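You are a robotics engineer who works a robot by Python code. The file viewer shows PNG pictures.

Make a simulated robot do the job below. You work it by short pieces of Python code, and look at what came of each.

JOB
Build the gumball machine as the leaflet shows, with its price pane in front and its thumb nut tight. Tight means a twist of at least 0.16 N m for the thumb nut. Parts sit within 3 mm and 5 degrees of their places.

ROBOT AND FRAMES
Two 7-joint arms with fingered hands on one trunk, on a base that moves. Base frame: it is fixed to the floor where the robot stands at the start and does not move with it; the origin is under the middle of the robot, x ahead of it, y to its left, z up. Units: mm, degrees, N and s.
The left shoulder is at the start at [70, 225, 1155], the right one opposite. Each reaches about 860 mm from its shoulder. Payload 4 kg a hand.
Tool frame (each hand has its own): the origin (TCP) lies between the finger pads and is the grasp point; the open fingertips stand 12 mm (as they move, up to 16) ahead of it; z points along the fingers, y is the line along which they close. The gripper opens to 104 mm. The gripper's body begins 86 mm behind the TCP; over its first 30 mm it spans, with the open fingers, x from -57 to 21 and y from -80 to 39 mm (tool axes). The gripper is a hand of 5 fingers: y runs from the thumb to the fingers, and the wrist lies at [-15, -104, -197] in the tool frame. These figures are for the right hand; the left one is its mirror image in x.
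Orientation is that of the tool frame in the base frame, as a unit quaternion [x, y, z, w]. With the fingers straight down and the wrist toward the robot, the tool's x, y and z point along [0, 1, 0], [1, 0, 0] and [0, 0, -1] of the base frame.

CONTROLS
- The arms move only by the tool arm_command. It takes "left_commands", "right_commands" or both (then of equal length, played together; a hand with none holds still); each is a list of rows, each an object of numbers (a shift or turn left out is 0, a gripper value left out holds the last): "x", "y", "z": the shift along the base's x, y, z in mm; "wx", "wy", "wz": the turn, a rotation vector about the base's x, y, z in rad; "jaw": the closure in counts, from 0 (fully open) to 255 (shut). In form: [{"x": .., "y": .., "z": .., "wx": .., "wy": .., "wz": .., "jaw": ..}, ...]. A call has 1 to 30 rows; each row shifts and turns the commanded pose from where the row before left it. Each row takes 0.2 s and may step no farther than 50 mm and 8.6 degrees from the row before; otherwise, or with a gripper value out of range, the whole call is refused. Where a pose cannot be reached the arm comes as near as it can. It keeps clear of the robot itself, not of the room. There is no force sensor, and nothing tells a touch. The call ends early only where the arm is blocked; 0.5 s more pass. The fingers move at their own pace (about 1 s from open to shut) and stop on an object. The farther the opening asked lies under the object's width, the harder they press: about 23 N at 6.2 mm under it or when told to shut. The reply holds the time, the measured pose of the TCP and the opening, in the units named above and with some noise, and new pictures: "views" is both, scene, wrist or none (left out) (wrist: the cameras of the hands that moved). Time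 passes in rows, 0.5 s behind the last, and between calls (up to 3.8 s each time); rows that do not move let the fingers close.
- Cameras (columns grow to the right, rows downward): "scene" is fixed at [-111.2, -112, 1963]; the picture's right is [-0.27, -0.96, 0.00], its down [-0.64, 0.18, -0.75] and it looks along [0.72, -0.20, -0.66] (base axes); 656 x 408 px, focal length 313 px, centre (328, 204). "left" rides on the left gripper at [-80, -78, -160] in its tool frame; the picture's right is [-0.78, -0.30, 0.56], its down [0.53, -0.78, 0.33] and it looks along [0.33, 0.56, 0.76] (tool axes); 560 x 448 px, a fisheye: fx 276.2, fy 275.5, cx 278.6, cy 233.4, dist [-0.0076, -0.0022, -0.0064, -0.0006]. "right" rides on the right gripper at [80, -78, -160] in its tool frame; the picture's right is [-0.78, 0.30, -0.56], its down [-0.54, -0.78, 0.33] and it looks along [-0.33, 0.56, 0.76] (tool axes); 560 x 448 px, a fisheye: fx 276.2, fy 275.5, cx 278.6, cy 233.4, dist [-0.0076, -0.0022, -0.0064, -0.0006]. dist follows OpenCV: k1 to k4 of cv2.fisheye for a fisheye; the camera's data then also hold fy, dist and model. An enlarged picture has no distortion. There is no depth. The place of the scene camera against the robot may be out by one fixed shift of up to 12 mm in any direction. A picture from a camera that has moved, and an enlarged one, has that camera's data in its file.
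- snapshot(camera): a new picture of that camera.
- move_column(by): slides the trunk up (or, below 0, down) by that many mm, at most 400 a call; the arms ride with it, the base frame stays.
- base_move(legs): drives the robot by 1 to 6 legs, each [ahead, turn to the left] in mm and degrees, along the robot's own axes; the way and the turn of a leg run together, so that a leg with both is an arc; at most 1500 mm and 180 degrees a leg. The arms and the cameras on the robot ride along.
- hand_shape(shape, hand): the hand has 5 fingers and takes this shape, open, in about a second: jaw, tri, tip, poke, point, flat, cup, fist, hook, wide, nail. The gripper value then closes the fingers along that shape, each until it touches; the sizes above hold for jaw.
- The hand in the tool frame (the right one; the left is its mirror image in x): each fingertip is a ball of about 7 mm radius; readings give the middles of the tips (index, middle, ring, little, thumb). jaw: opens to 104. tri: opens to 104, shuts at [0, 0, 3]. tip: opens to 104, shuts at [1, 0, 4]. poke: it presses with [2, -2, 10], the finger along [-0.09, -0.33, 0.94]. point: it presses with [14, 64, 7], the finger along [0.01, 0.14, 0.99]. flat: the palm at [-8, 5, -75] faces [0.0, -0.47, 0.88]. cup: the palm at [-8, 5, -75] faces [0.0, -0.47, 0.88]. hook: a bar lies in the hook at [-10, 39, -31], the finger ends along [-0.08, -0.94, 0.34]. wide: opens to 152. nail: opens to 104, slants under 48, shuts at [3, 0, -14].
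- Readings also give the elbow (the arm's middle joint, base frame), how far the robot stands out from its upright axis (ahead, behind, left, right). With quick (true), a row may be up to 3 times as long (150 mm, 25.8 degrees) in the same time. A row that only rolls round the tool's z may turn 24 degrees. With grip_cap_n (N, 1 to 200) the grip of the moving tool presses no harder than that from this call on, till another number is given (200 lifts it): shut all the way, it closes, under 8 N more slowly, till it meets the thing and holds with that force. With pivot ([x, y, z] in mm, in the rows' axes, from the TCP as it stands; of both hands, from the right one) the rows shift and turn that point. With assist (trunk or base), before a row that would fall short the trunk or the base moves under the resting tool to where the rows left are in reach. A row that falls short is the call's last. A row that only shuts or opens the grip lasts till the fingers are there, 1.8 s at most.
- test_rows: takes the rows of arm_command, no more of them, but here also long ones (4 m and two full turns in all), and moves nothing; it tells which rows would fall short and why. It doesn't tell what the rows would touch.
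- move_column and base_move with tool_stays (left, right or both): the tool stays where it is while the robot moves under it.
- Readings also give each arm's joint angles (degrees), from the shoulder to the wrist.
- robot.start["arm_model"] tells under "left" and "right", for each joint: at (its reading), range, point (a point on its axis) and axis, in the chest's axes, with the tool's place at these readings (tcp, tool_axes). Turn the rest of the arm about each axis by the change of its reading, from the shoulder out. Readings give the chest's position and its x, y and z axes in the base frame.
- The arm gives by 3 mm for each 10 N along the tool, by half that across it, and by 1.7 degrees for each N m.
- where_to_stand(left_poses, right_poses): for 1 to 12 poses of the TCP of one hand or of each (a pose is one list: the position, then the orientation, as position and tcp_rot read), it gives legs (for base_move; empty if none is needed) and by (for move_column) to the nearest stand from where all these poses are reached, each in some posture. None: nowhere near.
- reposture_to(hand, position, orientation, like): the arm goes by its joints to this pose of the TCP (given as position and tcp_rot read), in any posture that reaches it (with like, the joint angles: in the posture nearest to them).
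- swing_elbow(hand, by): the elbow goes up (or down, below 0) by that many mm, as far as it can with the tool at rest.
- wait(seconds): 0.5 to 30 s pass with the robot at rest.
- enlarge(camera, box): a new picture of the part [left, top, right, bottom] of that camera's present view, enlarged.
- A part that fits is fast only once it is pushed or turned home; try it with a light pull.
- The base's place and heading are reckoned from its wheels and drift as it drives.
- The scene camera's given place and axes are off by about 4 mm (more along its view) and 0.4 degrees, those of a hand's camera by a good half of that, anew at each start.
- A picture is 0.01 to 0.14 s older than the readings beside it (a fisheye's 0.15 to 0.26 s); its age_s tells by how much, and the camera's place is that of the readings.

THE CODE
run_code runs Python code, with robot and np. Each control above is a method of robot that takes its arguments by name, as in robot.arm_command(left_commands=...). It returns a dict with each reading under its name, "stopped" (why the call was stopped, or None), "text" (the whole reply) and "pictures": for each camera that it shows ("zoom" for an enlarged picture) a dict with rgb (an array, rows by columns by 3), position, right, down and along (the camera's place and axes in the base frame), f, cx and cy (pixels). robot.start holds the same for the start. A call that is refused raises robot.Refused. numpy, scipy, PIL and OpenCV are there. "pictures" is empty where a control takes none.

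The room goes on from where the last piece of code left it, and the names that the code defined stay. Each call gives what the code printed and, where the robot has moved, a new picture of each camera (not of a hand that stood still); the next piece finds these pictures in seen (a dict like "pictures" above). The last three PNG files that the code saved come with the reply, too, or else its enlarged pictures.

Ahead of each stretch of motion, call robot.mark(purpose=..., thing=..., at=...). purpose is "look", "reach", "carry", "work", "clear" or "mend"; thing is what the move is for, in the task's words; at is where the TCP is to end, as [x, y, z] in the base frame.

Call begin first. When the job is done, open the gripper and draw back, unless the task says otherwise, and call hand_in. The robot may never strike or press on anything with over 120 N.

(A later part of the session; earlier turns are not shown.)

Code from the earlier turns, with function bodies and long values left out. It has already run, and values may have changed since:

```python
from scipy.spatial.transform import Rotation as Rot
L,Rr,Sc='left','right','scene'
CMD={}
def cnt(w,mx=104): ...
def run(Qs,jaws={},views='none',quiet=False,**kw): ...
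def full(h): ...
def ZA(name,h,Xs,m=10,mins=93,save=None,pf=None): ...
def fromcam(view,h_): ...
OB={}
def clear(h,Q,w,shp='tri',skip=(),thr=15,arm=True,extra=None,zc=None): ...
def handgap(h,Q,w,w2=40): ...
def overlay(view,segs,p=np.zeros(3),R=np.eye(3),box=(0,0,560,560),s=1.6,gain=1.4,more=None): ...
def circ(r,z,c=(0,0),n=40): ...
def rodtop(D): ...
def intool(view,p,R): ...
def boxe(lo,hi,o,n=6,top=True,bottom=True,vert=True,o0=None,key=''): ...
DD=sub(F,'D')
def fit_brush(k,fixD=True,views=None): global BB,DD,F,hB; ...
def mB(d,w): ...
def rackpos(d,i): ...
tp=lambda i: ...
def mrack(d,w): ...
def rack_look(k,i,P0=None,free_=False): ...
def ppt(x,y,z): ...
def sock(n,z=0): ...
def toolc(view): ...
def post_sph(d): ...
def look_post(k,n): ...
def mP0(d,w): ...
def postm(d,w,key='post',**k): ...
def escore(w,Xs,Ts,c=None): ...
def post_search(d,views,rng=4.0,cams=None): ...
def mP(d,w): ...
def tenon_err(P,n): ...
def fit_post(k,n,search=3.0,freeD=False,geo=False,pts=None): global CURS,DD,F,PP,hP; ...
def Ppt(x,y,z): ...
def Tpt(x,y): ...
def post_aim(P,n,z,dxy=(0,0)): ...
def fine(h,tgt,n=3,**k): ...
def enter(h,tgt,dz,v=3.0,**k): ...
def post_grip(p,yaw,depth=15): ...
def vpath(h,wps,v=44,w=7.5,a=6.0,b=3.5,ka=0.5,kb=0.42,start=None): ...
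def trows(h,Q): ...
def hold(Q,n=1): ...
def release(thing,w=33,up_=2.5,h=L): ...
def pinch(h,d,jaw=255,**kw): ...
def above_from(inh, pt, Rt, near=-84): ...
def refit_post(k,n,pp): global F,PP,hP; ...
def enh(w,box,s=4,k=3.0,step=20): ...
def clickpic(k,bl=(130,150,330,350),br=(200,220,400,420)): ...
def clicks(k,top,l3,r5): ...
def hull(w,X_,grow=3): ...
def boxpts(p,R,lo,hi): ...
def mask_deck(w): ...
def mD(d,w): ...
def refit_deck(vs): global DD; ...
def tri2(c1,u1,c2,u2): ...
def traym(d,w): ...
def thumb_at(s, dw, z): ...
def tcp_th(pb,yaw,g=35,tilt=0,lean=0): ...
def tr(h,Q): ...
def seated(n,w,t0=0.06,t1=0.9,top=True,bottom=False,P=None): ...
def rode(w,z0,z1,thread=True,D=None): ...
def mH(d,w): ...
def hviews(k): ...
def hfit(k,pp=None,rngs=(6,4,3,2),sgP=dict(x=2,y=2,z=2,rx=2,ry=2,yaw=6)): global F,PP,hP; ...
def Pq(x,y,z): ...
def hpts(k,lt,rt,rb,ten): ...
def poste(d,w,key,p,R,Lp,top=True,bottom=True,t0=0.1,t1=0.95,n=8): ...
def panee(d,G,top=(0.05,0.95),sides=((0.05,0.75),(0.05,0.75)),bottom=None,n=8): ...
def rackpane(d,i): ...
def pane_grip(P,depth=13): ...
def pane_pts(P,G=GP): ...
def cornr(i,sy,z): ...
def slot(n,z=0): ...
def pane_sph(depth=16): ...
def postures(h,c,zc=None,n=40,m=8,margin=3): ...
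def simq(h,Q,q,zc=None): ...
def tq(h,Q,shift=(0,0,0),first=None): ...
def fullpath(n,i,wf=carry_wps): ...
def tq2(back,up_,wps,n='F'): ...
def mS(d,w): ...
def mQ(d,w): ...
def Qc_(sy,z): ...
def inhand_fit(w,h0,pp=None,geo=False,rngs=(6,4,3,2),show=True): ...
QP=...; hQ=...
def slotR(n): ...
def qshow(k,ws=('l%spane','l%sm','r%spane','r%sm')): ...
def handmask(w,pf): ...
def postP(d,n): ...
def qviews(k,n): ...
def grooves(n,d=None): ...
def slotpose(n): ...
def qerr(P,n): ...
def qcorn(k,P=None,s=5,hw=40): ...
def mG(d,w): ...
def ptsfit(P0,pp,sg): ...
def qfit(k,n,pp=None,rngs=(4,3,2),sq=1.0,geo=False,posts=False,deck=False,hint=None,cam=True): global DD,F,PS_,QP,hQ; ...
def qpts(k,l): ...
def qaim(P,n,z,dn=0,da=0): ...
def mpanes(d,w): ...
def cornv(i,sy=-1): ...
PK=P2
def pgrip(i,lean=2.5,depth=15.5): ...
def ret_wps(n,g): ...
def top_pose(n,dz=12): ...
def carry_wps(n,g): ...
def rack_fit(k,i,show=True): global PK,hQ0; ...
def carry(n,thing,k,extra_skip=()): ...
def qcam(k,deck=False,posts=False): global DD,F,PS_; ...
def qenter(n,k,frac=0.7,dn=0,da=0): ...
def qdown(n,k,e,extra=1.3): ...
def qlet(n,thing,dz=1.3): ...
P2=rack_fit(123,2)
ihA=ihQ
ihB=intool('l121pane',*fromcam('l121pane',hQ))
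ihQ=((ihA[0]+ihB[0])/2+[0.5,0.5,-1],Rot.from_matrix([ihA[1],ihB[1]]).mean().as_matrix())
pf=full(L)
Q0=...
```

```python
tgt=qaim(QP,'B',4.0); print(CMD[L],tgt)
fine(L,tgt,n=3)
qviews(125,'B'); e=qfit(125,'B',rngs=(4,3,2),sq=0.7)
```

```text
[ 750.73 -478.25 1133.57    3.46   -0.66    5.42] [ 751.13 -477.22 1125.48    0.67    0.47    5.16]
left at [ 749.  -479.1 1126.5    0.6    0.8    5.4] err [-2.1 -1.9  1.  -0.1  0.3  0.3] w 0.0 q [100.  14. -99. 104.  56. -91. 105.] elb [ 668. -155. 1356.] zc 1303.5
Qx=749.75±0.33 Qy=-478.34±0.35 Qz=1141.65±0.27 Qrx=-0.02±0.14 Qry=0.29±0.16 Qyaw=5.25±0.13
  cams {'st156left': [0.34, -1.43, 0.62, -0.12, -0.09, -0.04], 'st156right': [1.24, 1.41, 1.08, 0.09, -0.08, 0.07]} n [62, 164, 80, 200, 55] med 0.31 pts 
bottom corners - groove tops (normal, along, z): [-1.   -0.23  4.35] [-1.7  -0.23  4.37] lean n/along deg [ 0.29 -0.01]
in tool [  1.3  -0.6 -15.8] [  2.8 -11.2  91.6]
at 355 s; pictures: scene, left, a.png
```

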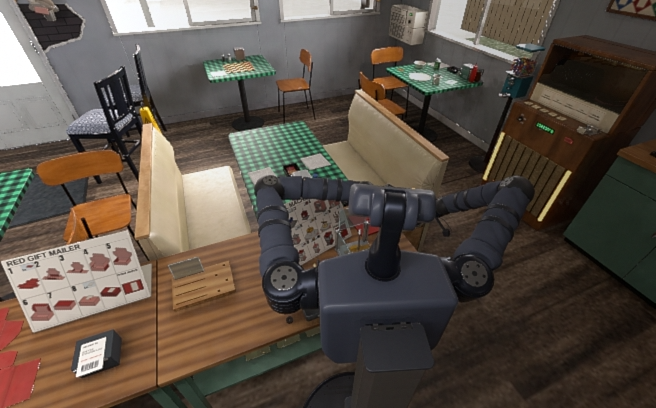

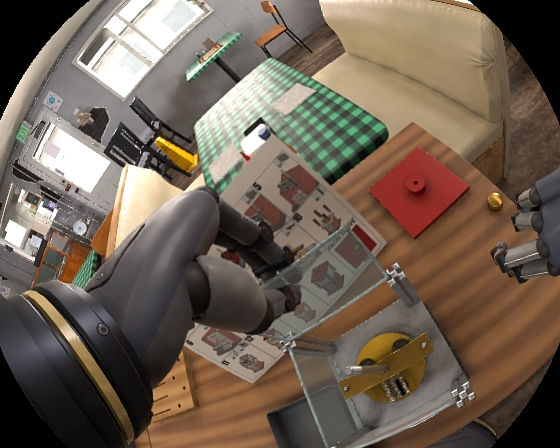

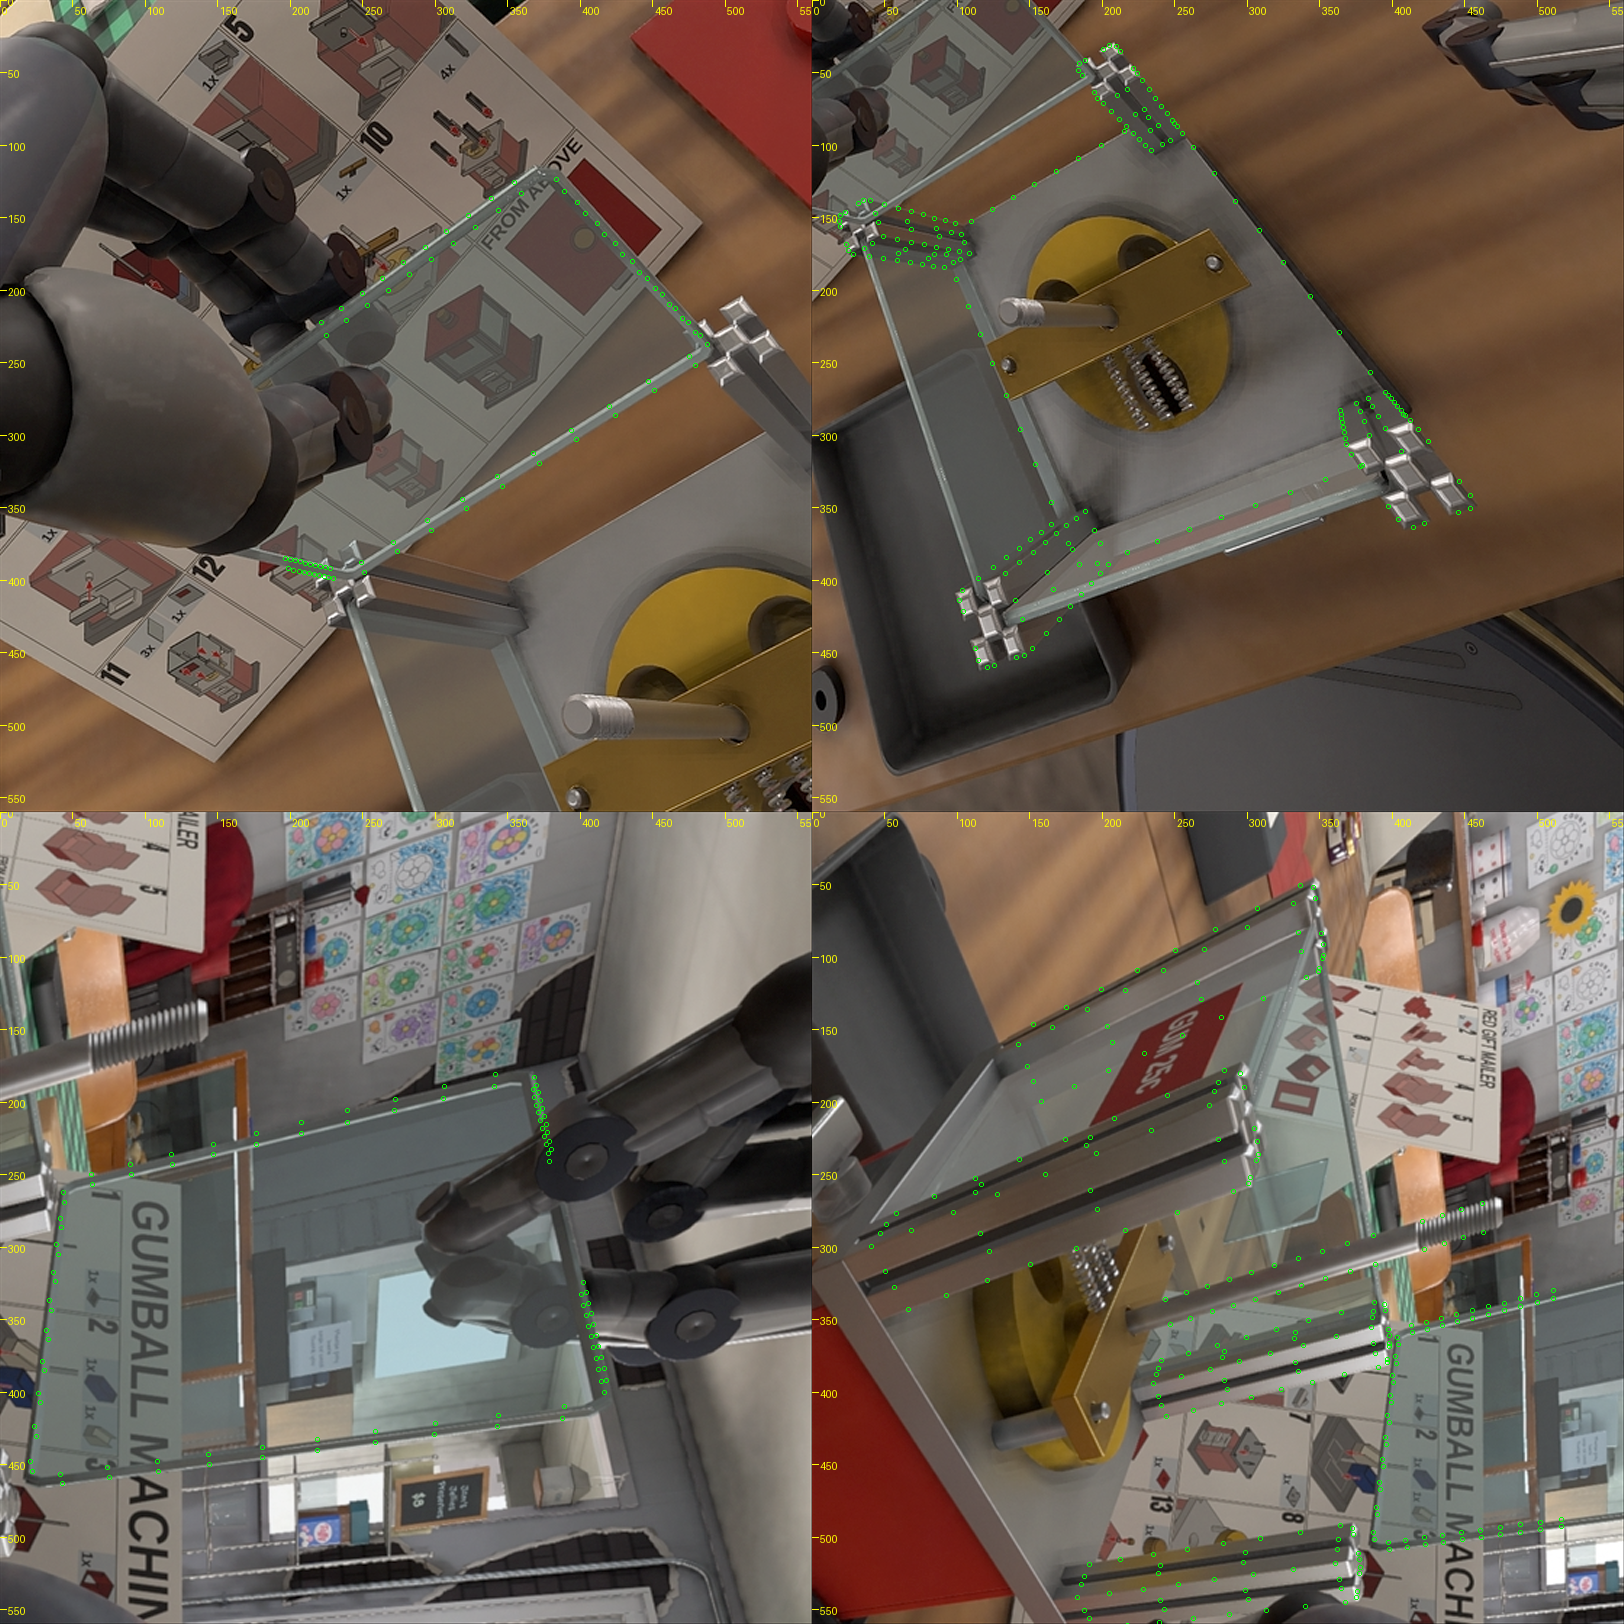

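```python
e=qenter('B',126,frac=0.8)
```

```text
[ 751.83 -476.97 1124.13    0.41    0.46    5.4 ]
left at [ 750.6 -478.1 1103.9    0.5    1.1    5.8] err [-1.2 -1.1 -0.2  0.1  0.6  0.4] w 0.0 q [  98.   14. -101.  104.   54.  -90.  107.] elb [ 673. -160. 1350.] zc 1303.9
Qx=750.80±0.33 Qy=-477.90±0.35 Qz=1119.51±0.27 Qrx=-0.19±0.17 Qry=-0.20±0.16 Qyaw=5.05±0.13
  cams {'st157left': [-0.45, -1.8, 0.65, -0.21, 0.01, -0.14], 'st157right': [0.71, 1.18, 1.51, 0.07, -0.15, 0.05]} n [60, 166, 59, 203, 59] med 0.36 pts 
bottom corners - groove tops (normal, along, z): [  0.75  -0.29 -17.56] [  0.48  -0.29 -18.  ] lean n/along deg [-0.18  0.2 ]
in tool [  1.3  -1.  -15.6] [  2.6 -11.6  91.7]
at 357 s; pictures: scene, left, a.png
```

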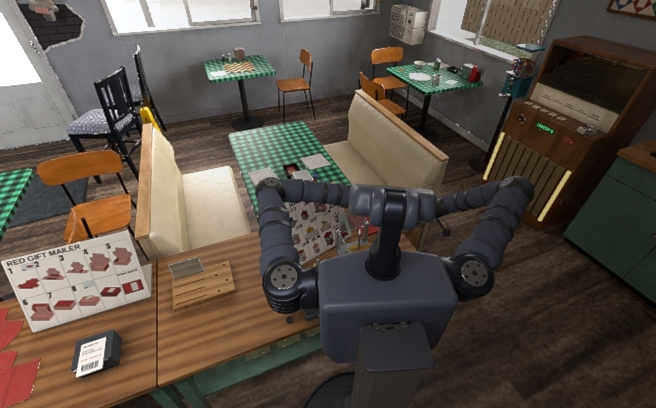

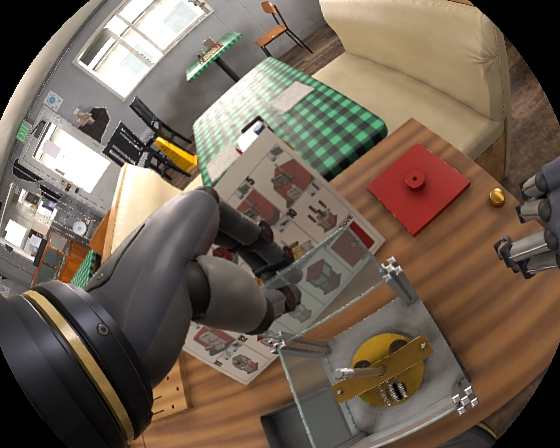

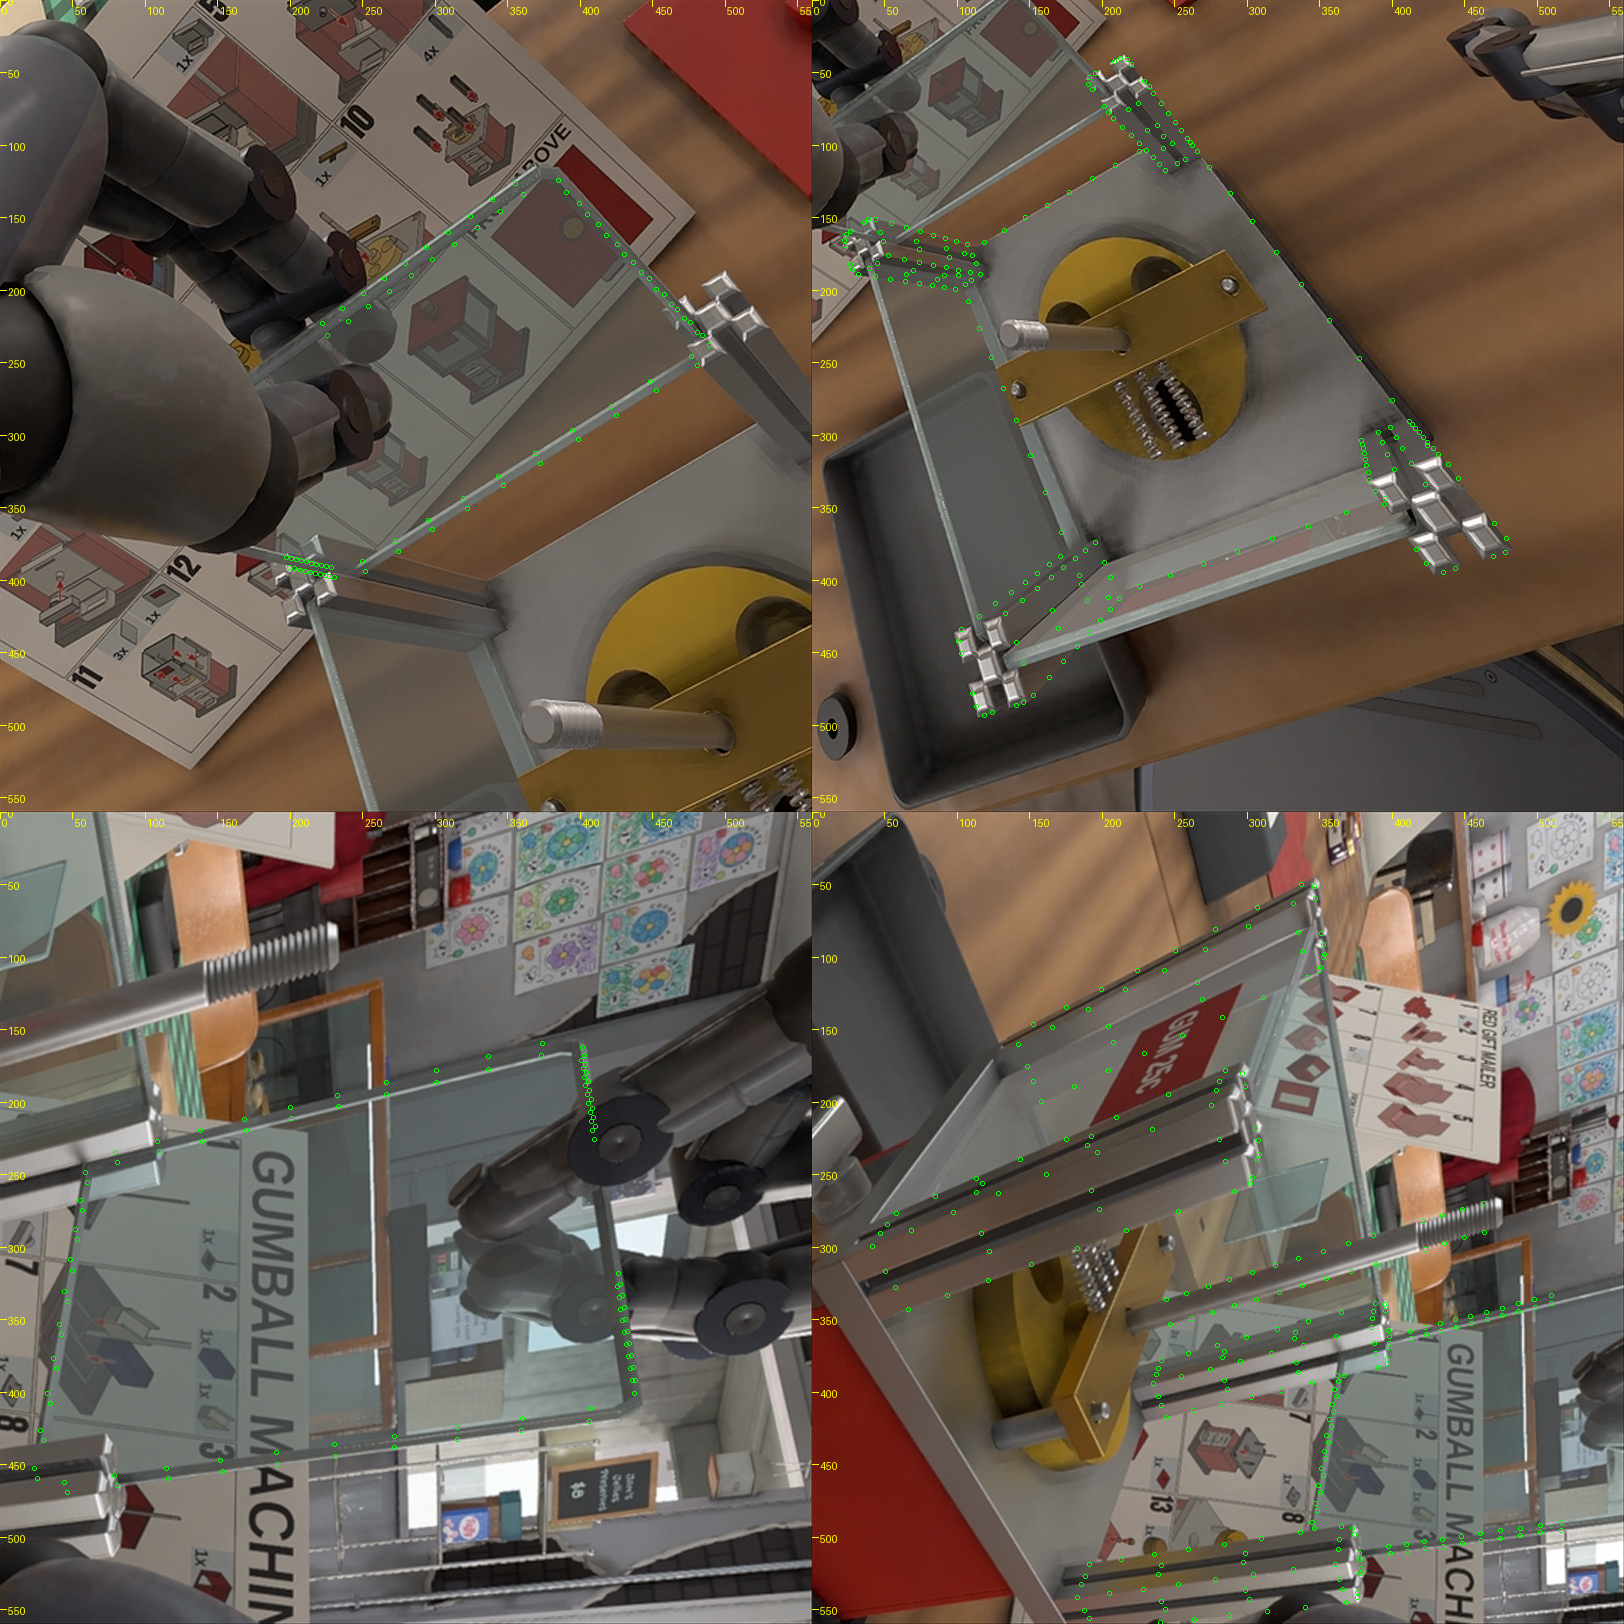

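```python
rt=rodtop(DD)+[0,0,92]
ZA('tmp2',Rr,[rt,CMD[L][:3],CMD[L][:3]+[0,0,110],rt+[-30,0,30]],m=10)
overlay('tmp2',[circ(4,0),[(4,0,0),(4,0,-60)],[(-4,0,0),(-4,0,-60)]],rt).save('a.png')
```

```text
at 357 s; pictures: a.png
```

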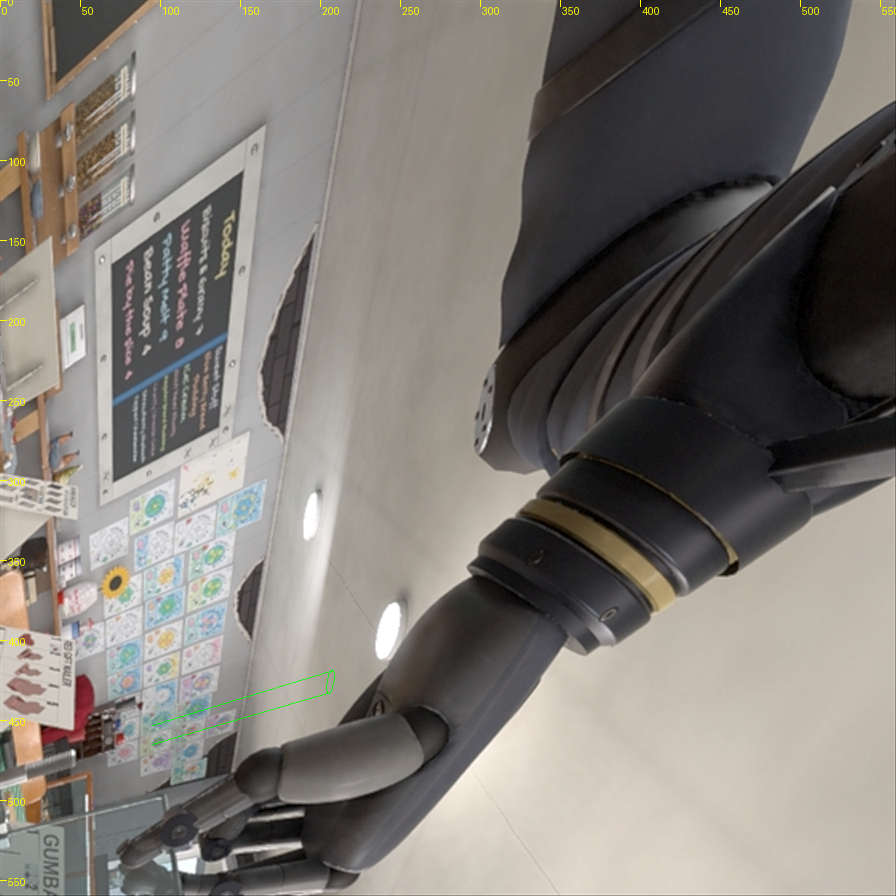

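```python
e=qdown('B',127,e)
```

```text
clear: thumb/rod 15@8
left at [ 751.2 -479.2 1013.9    0.5    1.1    5.9] err [-0.6 -2.2  2.1  0.1  0.6  0.5] w 0.0 q [  91.   12. -108.  101.   46.  -85.  112.] elb [ 674. -171. 1295.] zc 1293.1
Qx=750.05±0.47 Qy=-478.41±0.75 Qz=1028.96±0.29 Qrx=-0.23±0.22 Qry=-0.28±0.20 Qyaw=5.15±0.34
  cams {'st158left': [-0.55, -0.84, 0.4, -0.06, 0.13, 0.03], 'st158right': [0.13, 0.32, 1.24, 0.06, 0.02, 0.03]} n [27, 134, 39, 176, 56] med 0.29 pts 
bottom corners - groove tops (normal, along, z): [   0.2    -0.82 -108.06] [  -0.27   -0.82 -108.6 ] lean n/along deg [-0.26  0.25]
in tool [  1.3  -0.8 -15.9] [  2.6 -11.4  91.4]
at 359 s; pictures: scene, left, a.png
```

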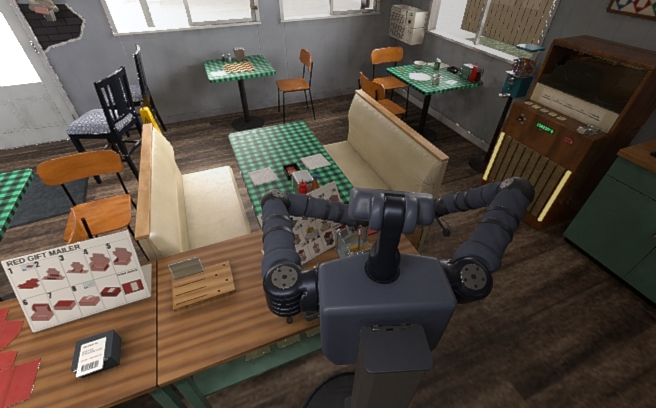

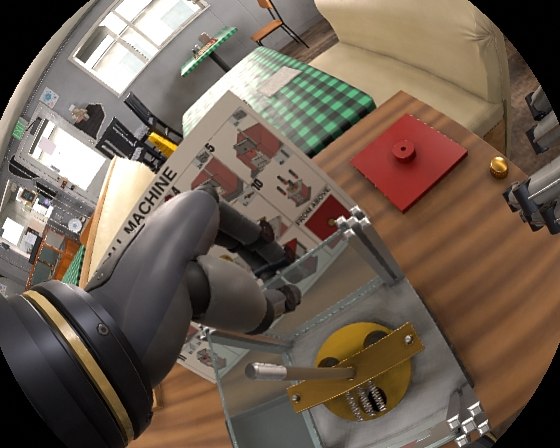

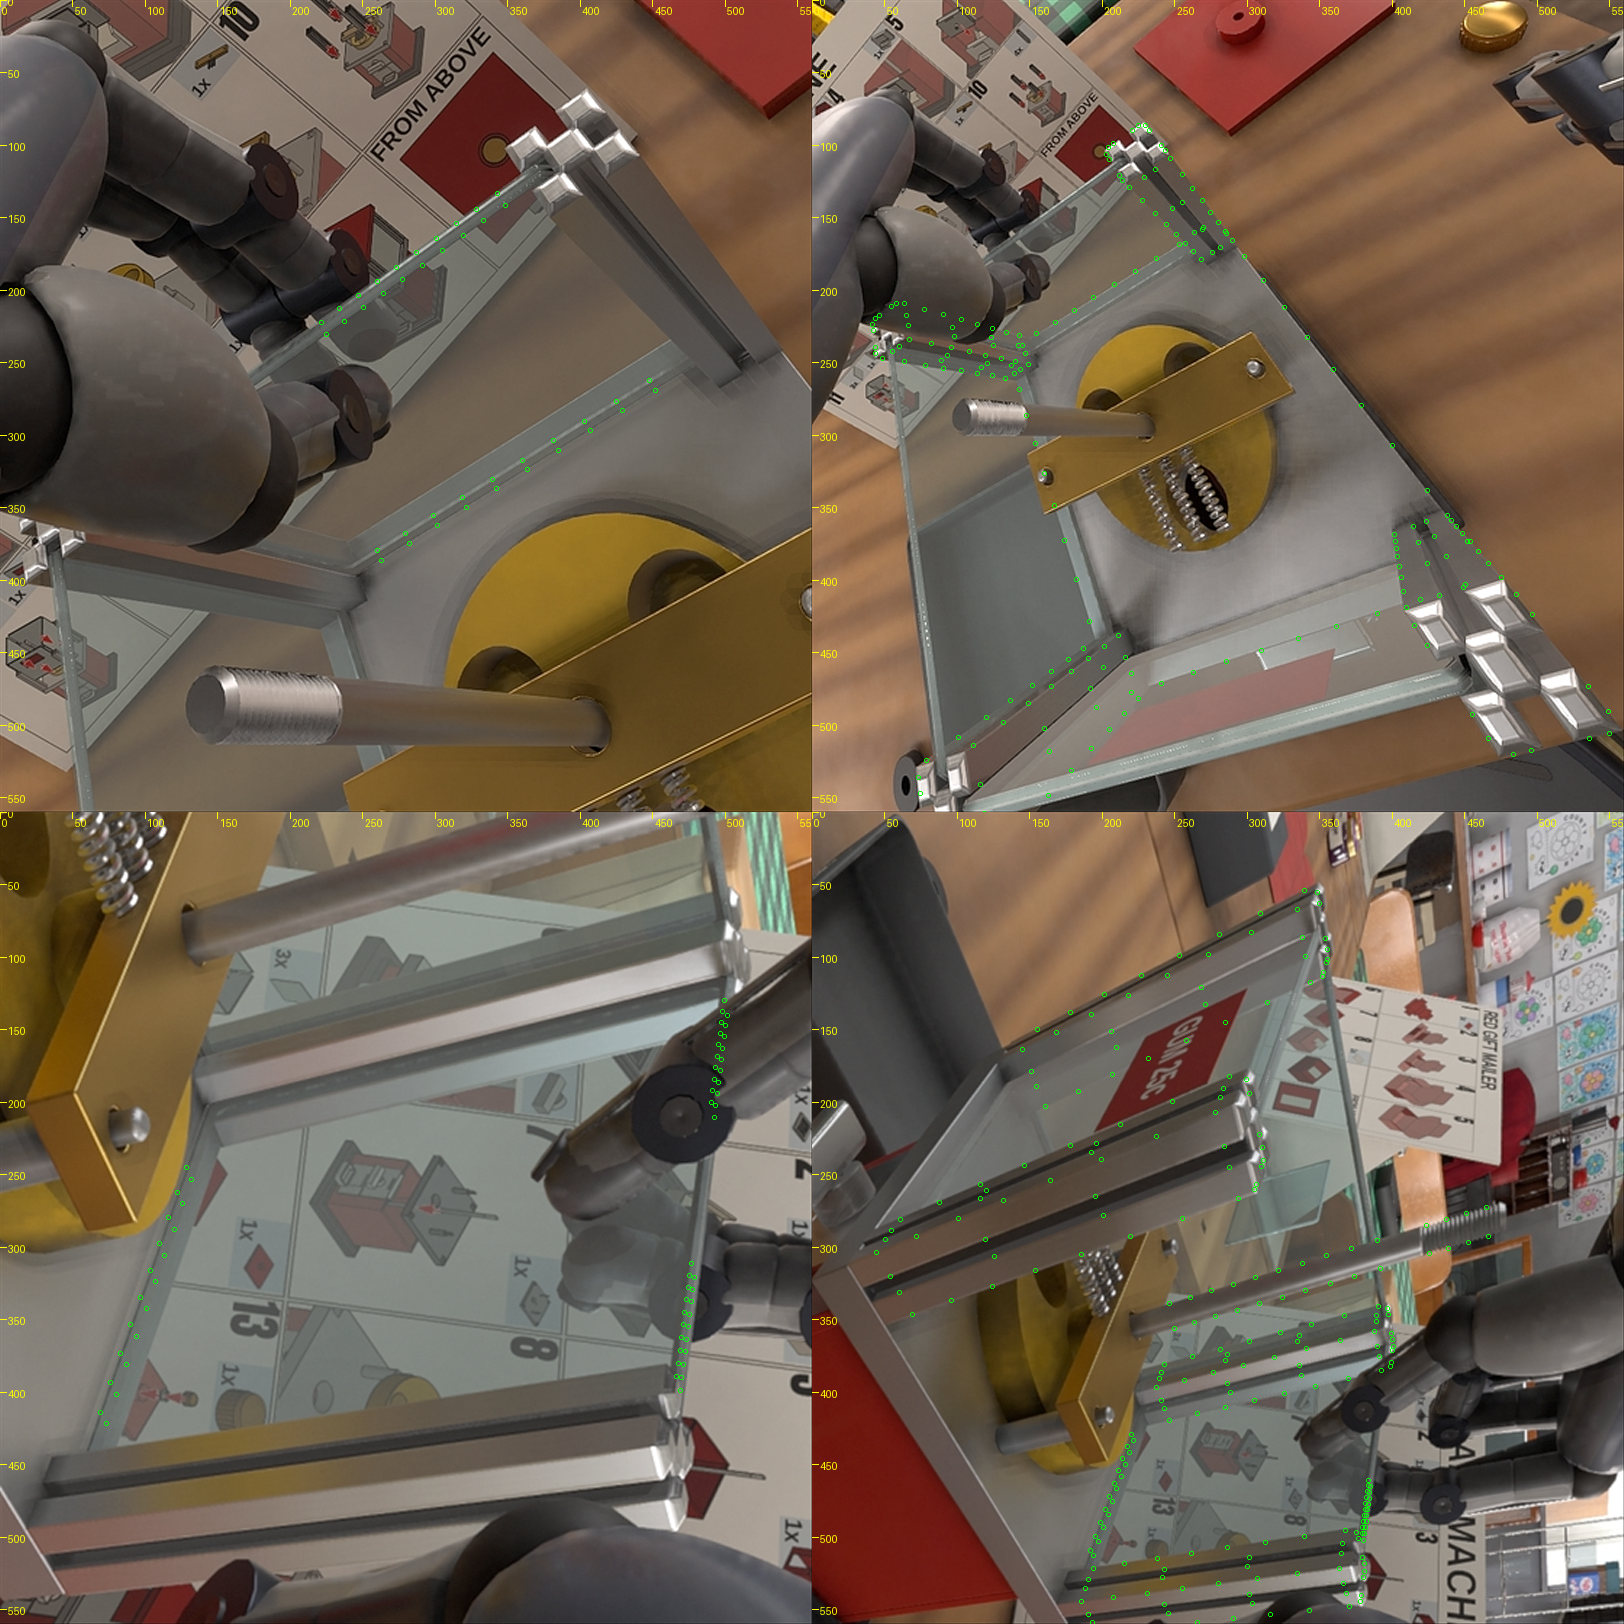

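```python
pf=full(L); ZA('l127lid',L,[[982+a*95,-662+b*95,790] for a in(1,-1) for b in(1,-1)],m=4,pf=pf); ZA('l127nut',L,[[850,-765,790]],pf=pf)
qlet('B','third pane')
PK['dx3']=P2['dx3']; g3=pgrip(3,lean=3)+[0.3,0.8,0,0,0,0]
Qr=vpath(L,ret_wps('B',g3),v=47,a=9,b=4); clear(L,Qr,19,thr=15); print(g3,len(Qr),tq(L,Qr))
ihC=intool('l126pane',*fromcam('l126pane',hQ)); ihQ=((ihA[0]+ihB[0]+ihC[0])/3+[0.3,0,-0.5],Rot.from_matrix([ihA[1],ihB[1],ihC[1]]).mean().as_matrix())
n='Rt'; Qc=vpath(L,carry_wps(n,g3),start=g3,v=44,a=6,b=4); clear(L,Qc,3,extra=pane_sph(),thr=20,skip=('pane3',)); res=tq(L,np.vstack([Qr[1::2],[g3],Qc[1::2],[top_pose(n)-[0,0,z,0,0,0] for z in(0,120)]])); print(n,len(Qc),res)
handgap(L,[top_pose(n)-[0,0,z,0,0,0] for z in(0,60,120)],20,66)
```

```text
left at [ 751.  -479.9 1011.7    0.5    1.     5.8] err [-0.8 -2.9  1.2  0.1  0.5  0.4] w 20.9 q [  91.   12. -108.  101.   45.  -85.  112.] elb [ 673. -170. 1291.] zc 1293.1

clear: thumb/pane3 6@21, thumb/paneB 6@0, fing/paneB 9@0, fing/pane3 10@23, thumb/rod 14@0
[876.68 238.01 877.75   6.07   0.     3.  ] 24 ok
clear: held/rackb -6@0, held/table 13@0, held/pNR 13@27, held/pFR 14@27, held/paneF 17@27, held/rod 18@21
Rt 28 ok
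gap to other hand [59.  2.]
at 361 s; pictures: scene, left, 1166_zoom.png, 1167_zoom.png
```

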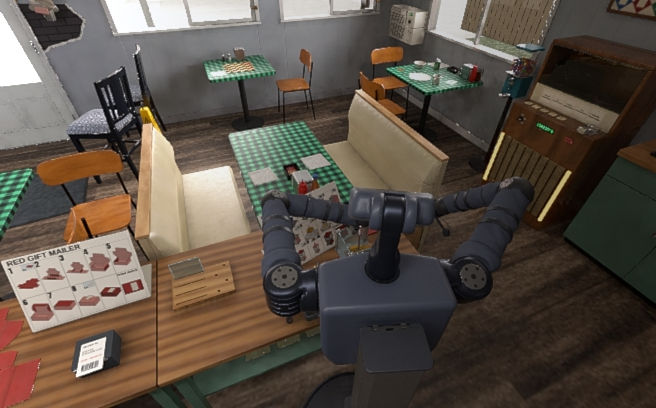

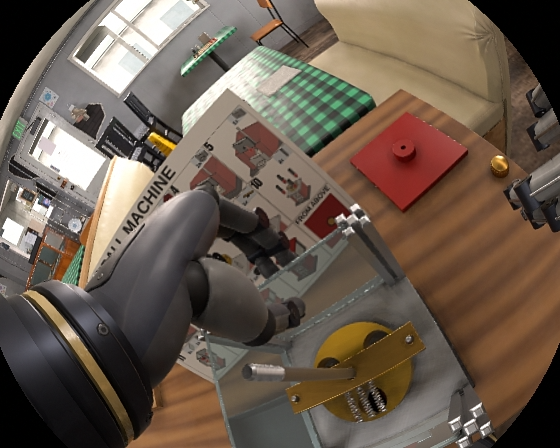

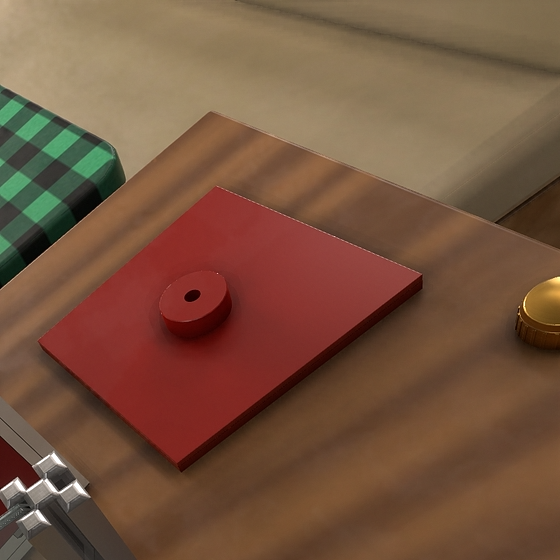

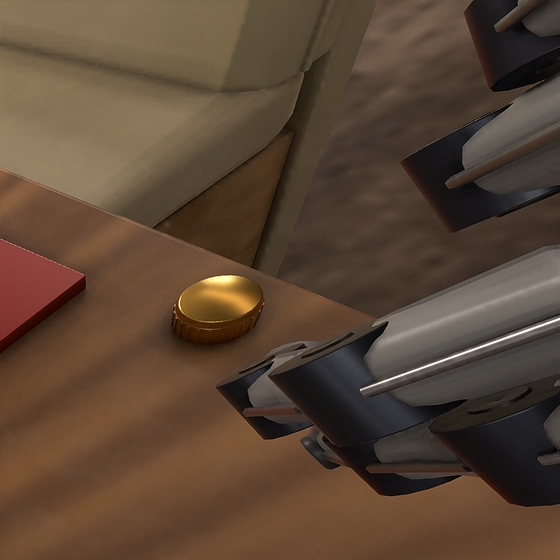

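```python
robot.mark(purpose='reach',thing='fourth pane',at=g3[:3].tolist())
r=run({L:hold(Qr)},{L:[cnt(20,102)]}); print(r['left_fingertips'])
P2=rack_fit(128,3)
```

```text
left at [877.  235.5 877.9   5.9   0.5   3.1] err [ 0.3 -2.5  0.2 -0.2  0.5  0.1] w 21.0 q [ 55.  69. -93.  41. 140. -22. -39.] elb [ 518.  126. 1229.] zc 1305.3
[[-8.4, 17.2, 4.1], [9.0, 19.2, 4.5], [25.0, -7.4, -55.1], [36.2, -8.6, -62.7], [0.0, -17.4, 2.5]]
x=745.69±1.02 y=223.33±0.59 z=893.24±0.68 dx3=-2.68±1.06 dy3=-0.33±0.48
  cams {'st161left': [-0.0, 0.0, 0.0, 0.0, 0.0, -0.0]} n [11] med 0.41 pts 
[ -0.4  -0.3 -16.6]
at 367 s; pictures: scene, left, a.png
```

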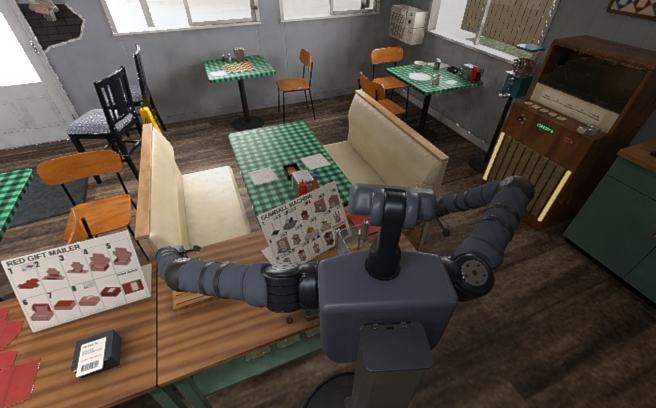

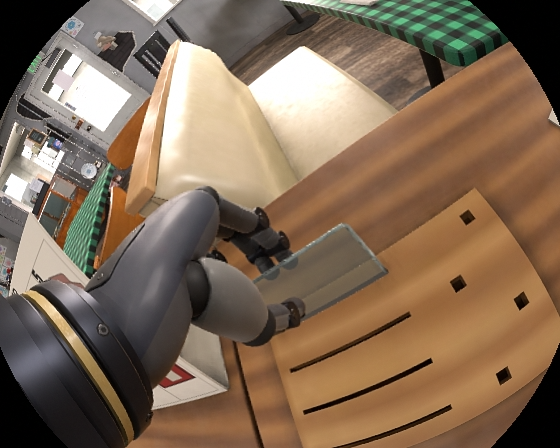

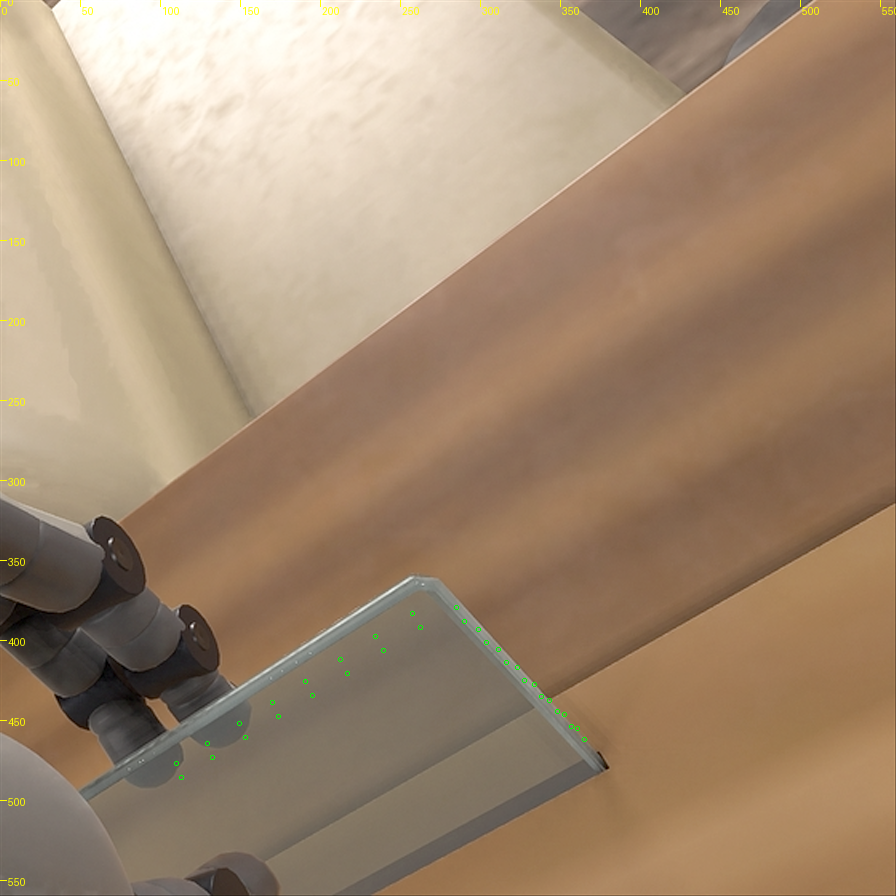

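```python
if carry('Rt','fourth pane',129):
    del OB['pane3']; PANES=[]
    qviews(129,'Rt'); Q0=qcam(129); qshow(129)
```

```text
ok 28
left at [877.  235.8 877.9   5.9   0.5   3.1] err [ 0.3 -2.2  0.2 -0.2  0.5  0.1] w 0.0 q [ 55.  69. -93.  41. 140. -22. -39.] elb [ 518.  126. 1229.] zc 1305.3
tips [[-9.9, 5.8, 4.5], [8.7, 5.6, 3.0], [25.0, -7.0, -58.8], [36.1, -7.7, -66.6], [-0.1, -7.7, 3.0]] 
left at [ 689.  -553.5 1133.1  -87.7    0.1    5.8] err [-0.8 -2.9 -0.7 -0.2  0.3  0.4] w 0.0 q [ 96.  21. -94.  97.  95. -44.   1.] elb [ 670. -117. 1334.] zc 1300.1
[[-7.3, 4.7, 4.3], [8.7, 5.6, 3.0], [24.6, -4.1, -65.5], [37.1, -6.2, -69.1], [-0.1, -7.7, 3.0]]

  cams {'st163left': [-1.3, 0.96, 0.94, -0.03, 0.12, -0.03], 'st163right': [0.86, 1.39, 1.34, 0.02, -0.18, 0.02]} n [192, 153, 61] med 0.31 pts
at 375 s; pictures: scene, left, a.png
```

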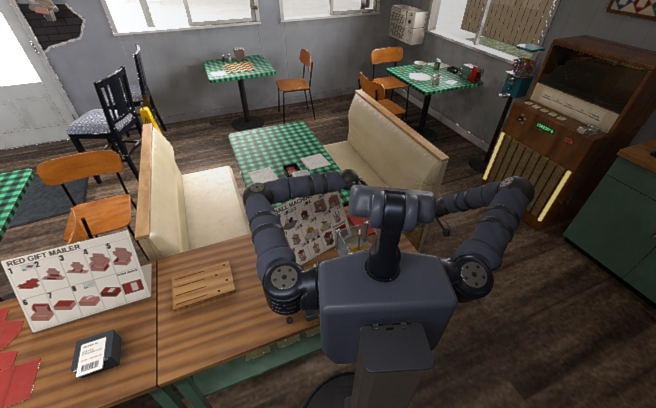

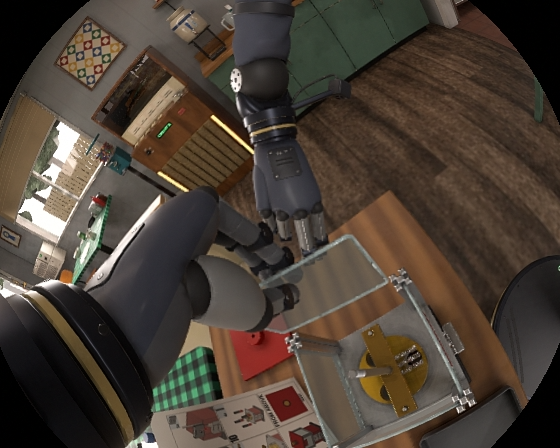

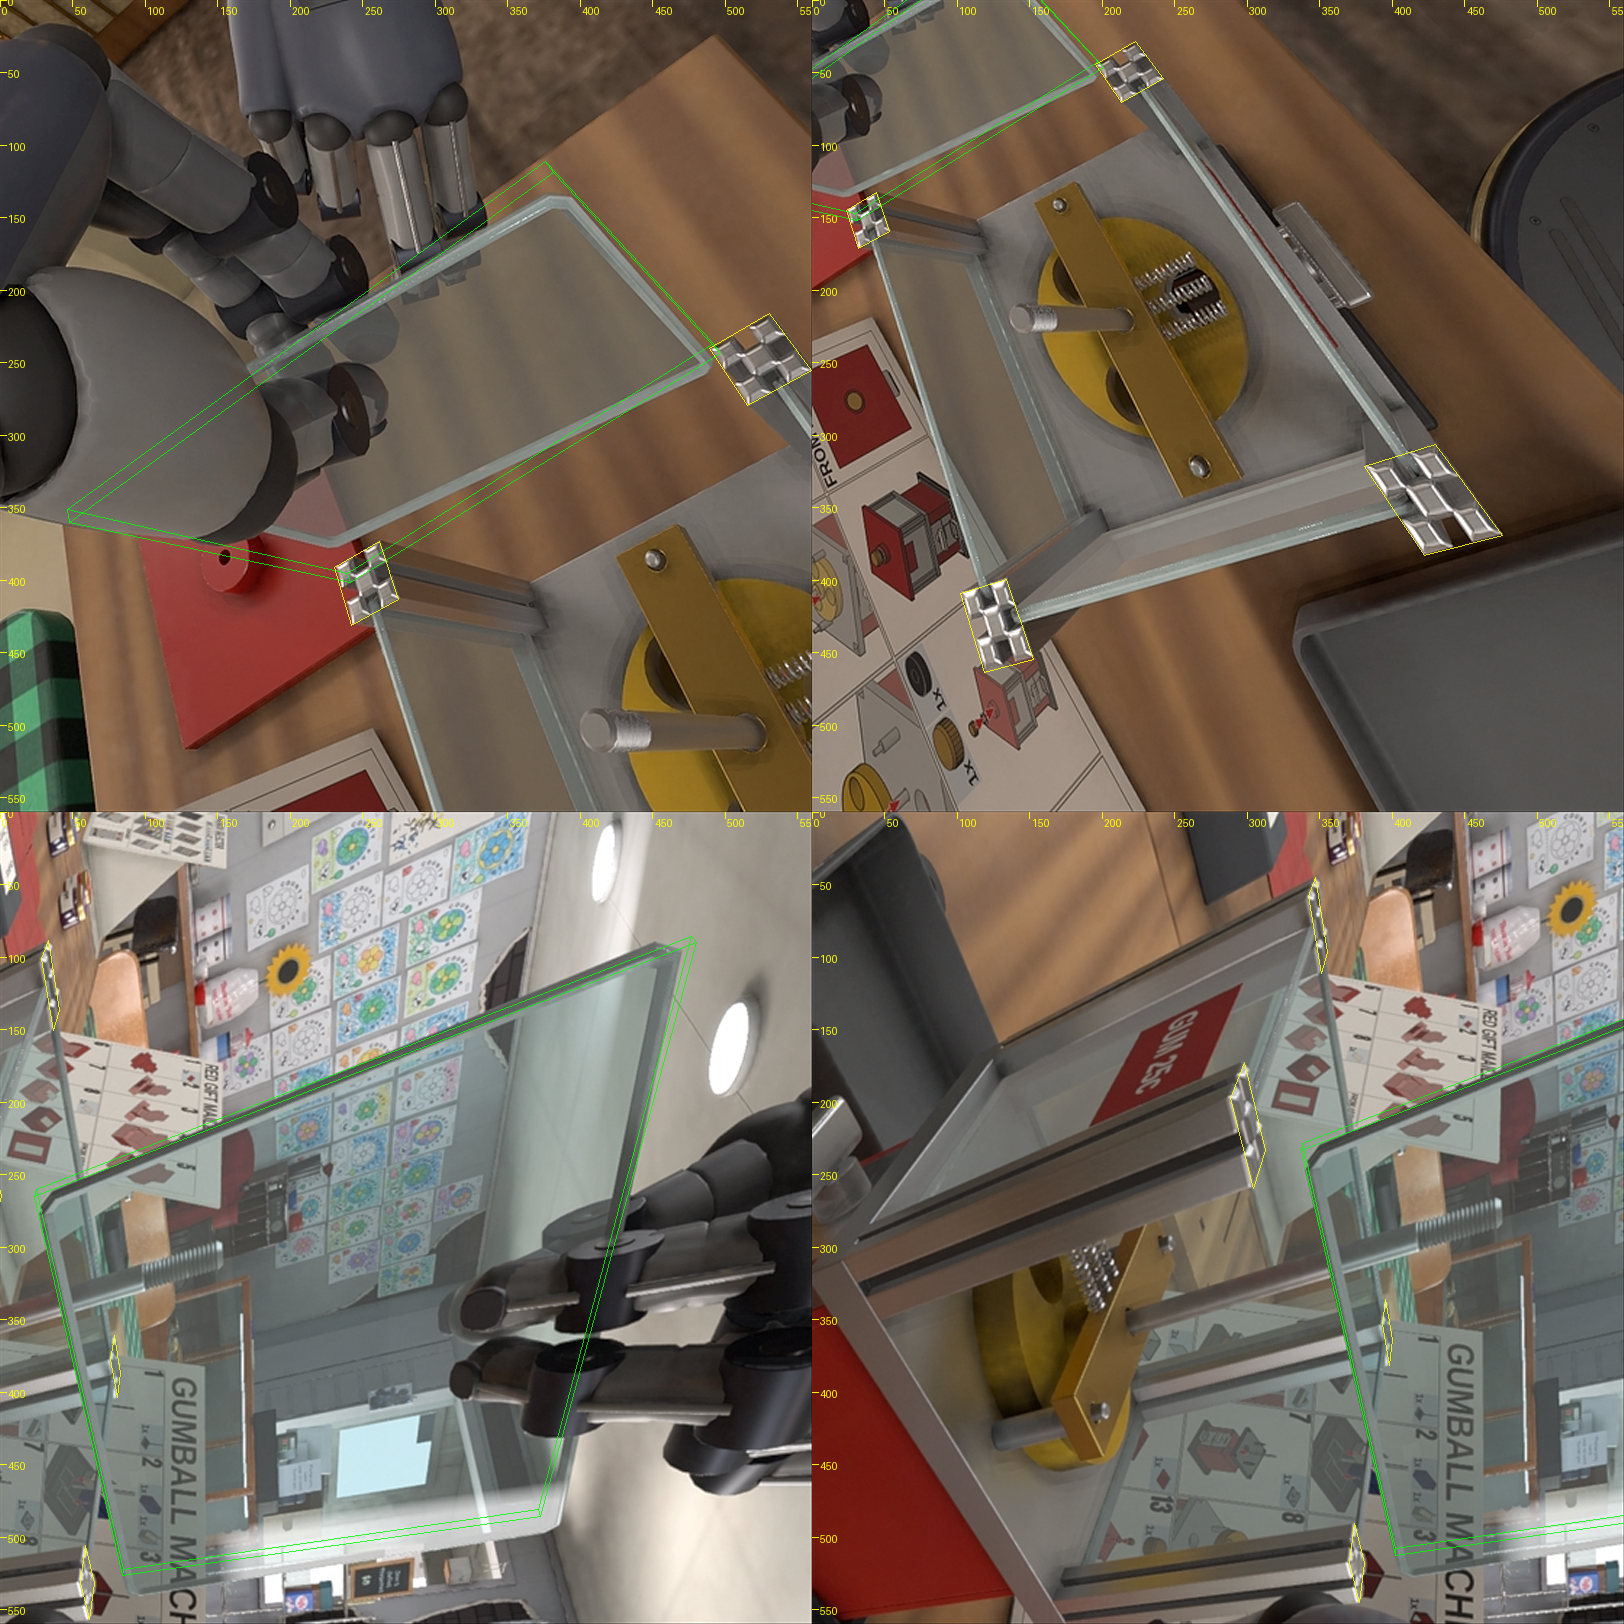

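```python
Q0=ptsfit(Q0,qpts(129,[(339,236),(408,526),(463,90),(386,491),(387,134),(491,254),(229,376)]),dict(x=5,y=5,z=5,rx=5,ry=5,yaw=8)); qerr(Q0,'Rt'); qcorn(129,Q0,s=8,hw=25)
```

```text
pts [ 1.6  2.  -0.2  0.4  0.2 -1.2 -3.3  2.4  0.7 -0.1  0.9 -0.5 -1.1  1.5]
bottom corners - groove tops (normal, along, z): [-0.07  5.12  9.91] [ 8.91  4.7  14.66] lean n/along deg [-0.92 -2.16]
r129m -1 1 [340.6 238. ]
r129m 1 1 [407.8 526.4]
r129pane -1 0 [463.2  88.8]
r129pane 1 0 [382.7 493.4]
l129pane -1 0 [387.7 133.9]
l129pane -1 1 [491.9 253.5]
l129pane 1 1 [227.9 377.5]
at 375 s; pictures: a.png
```

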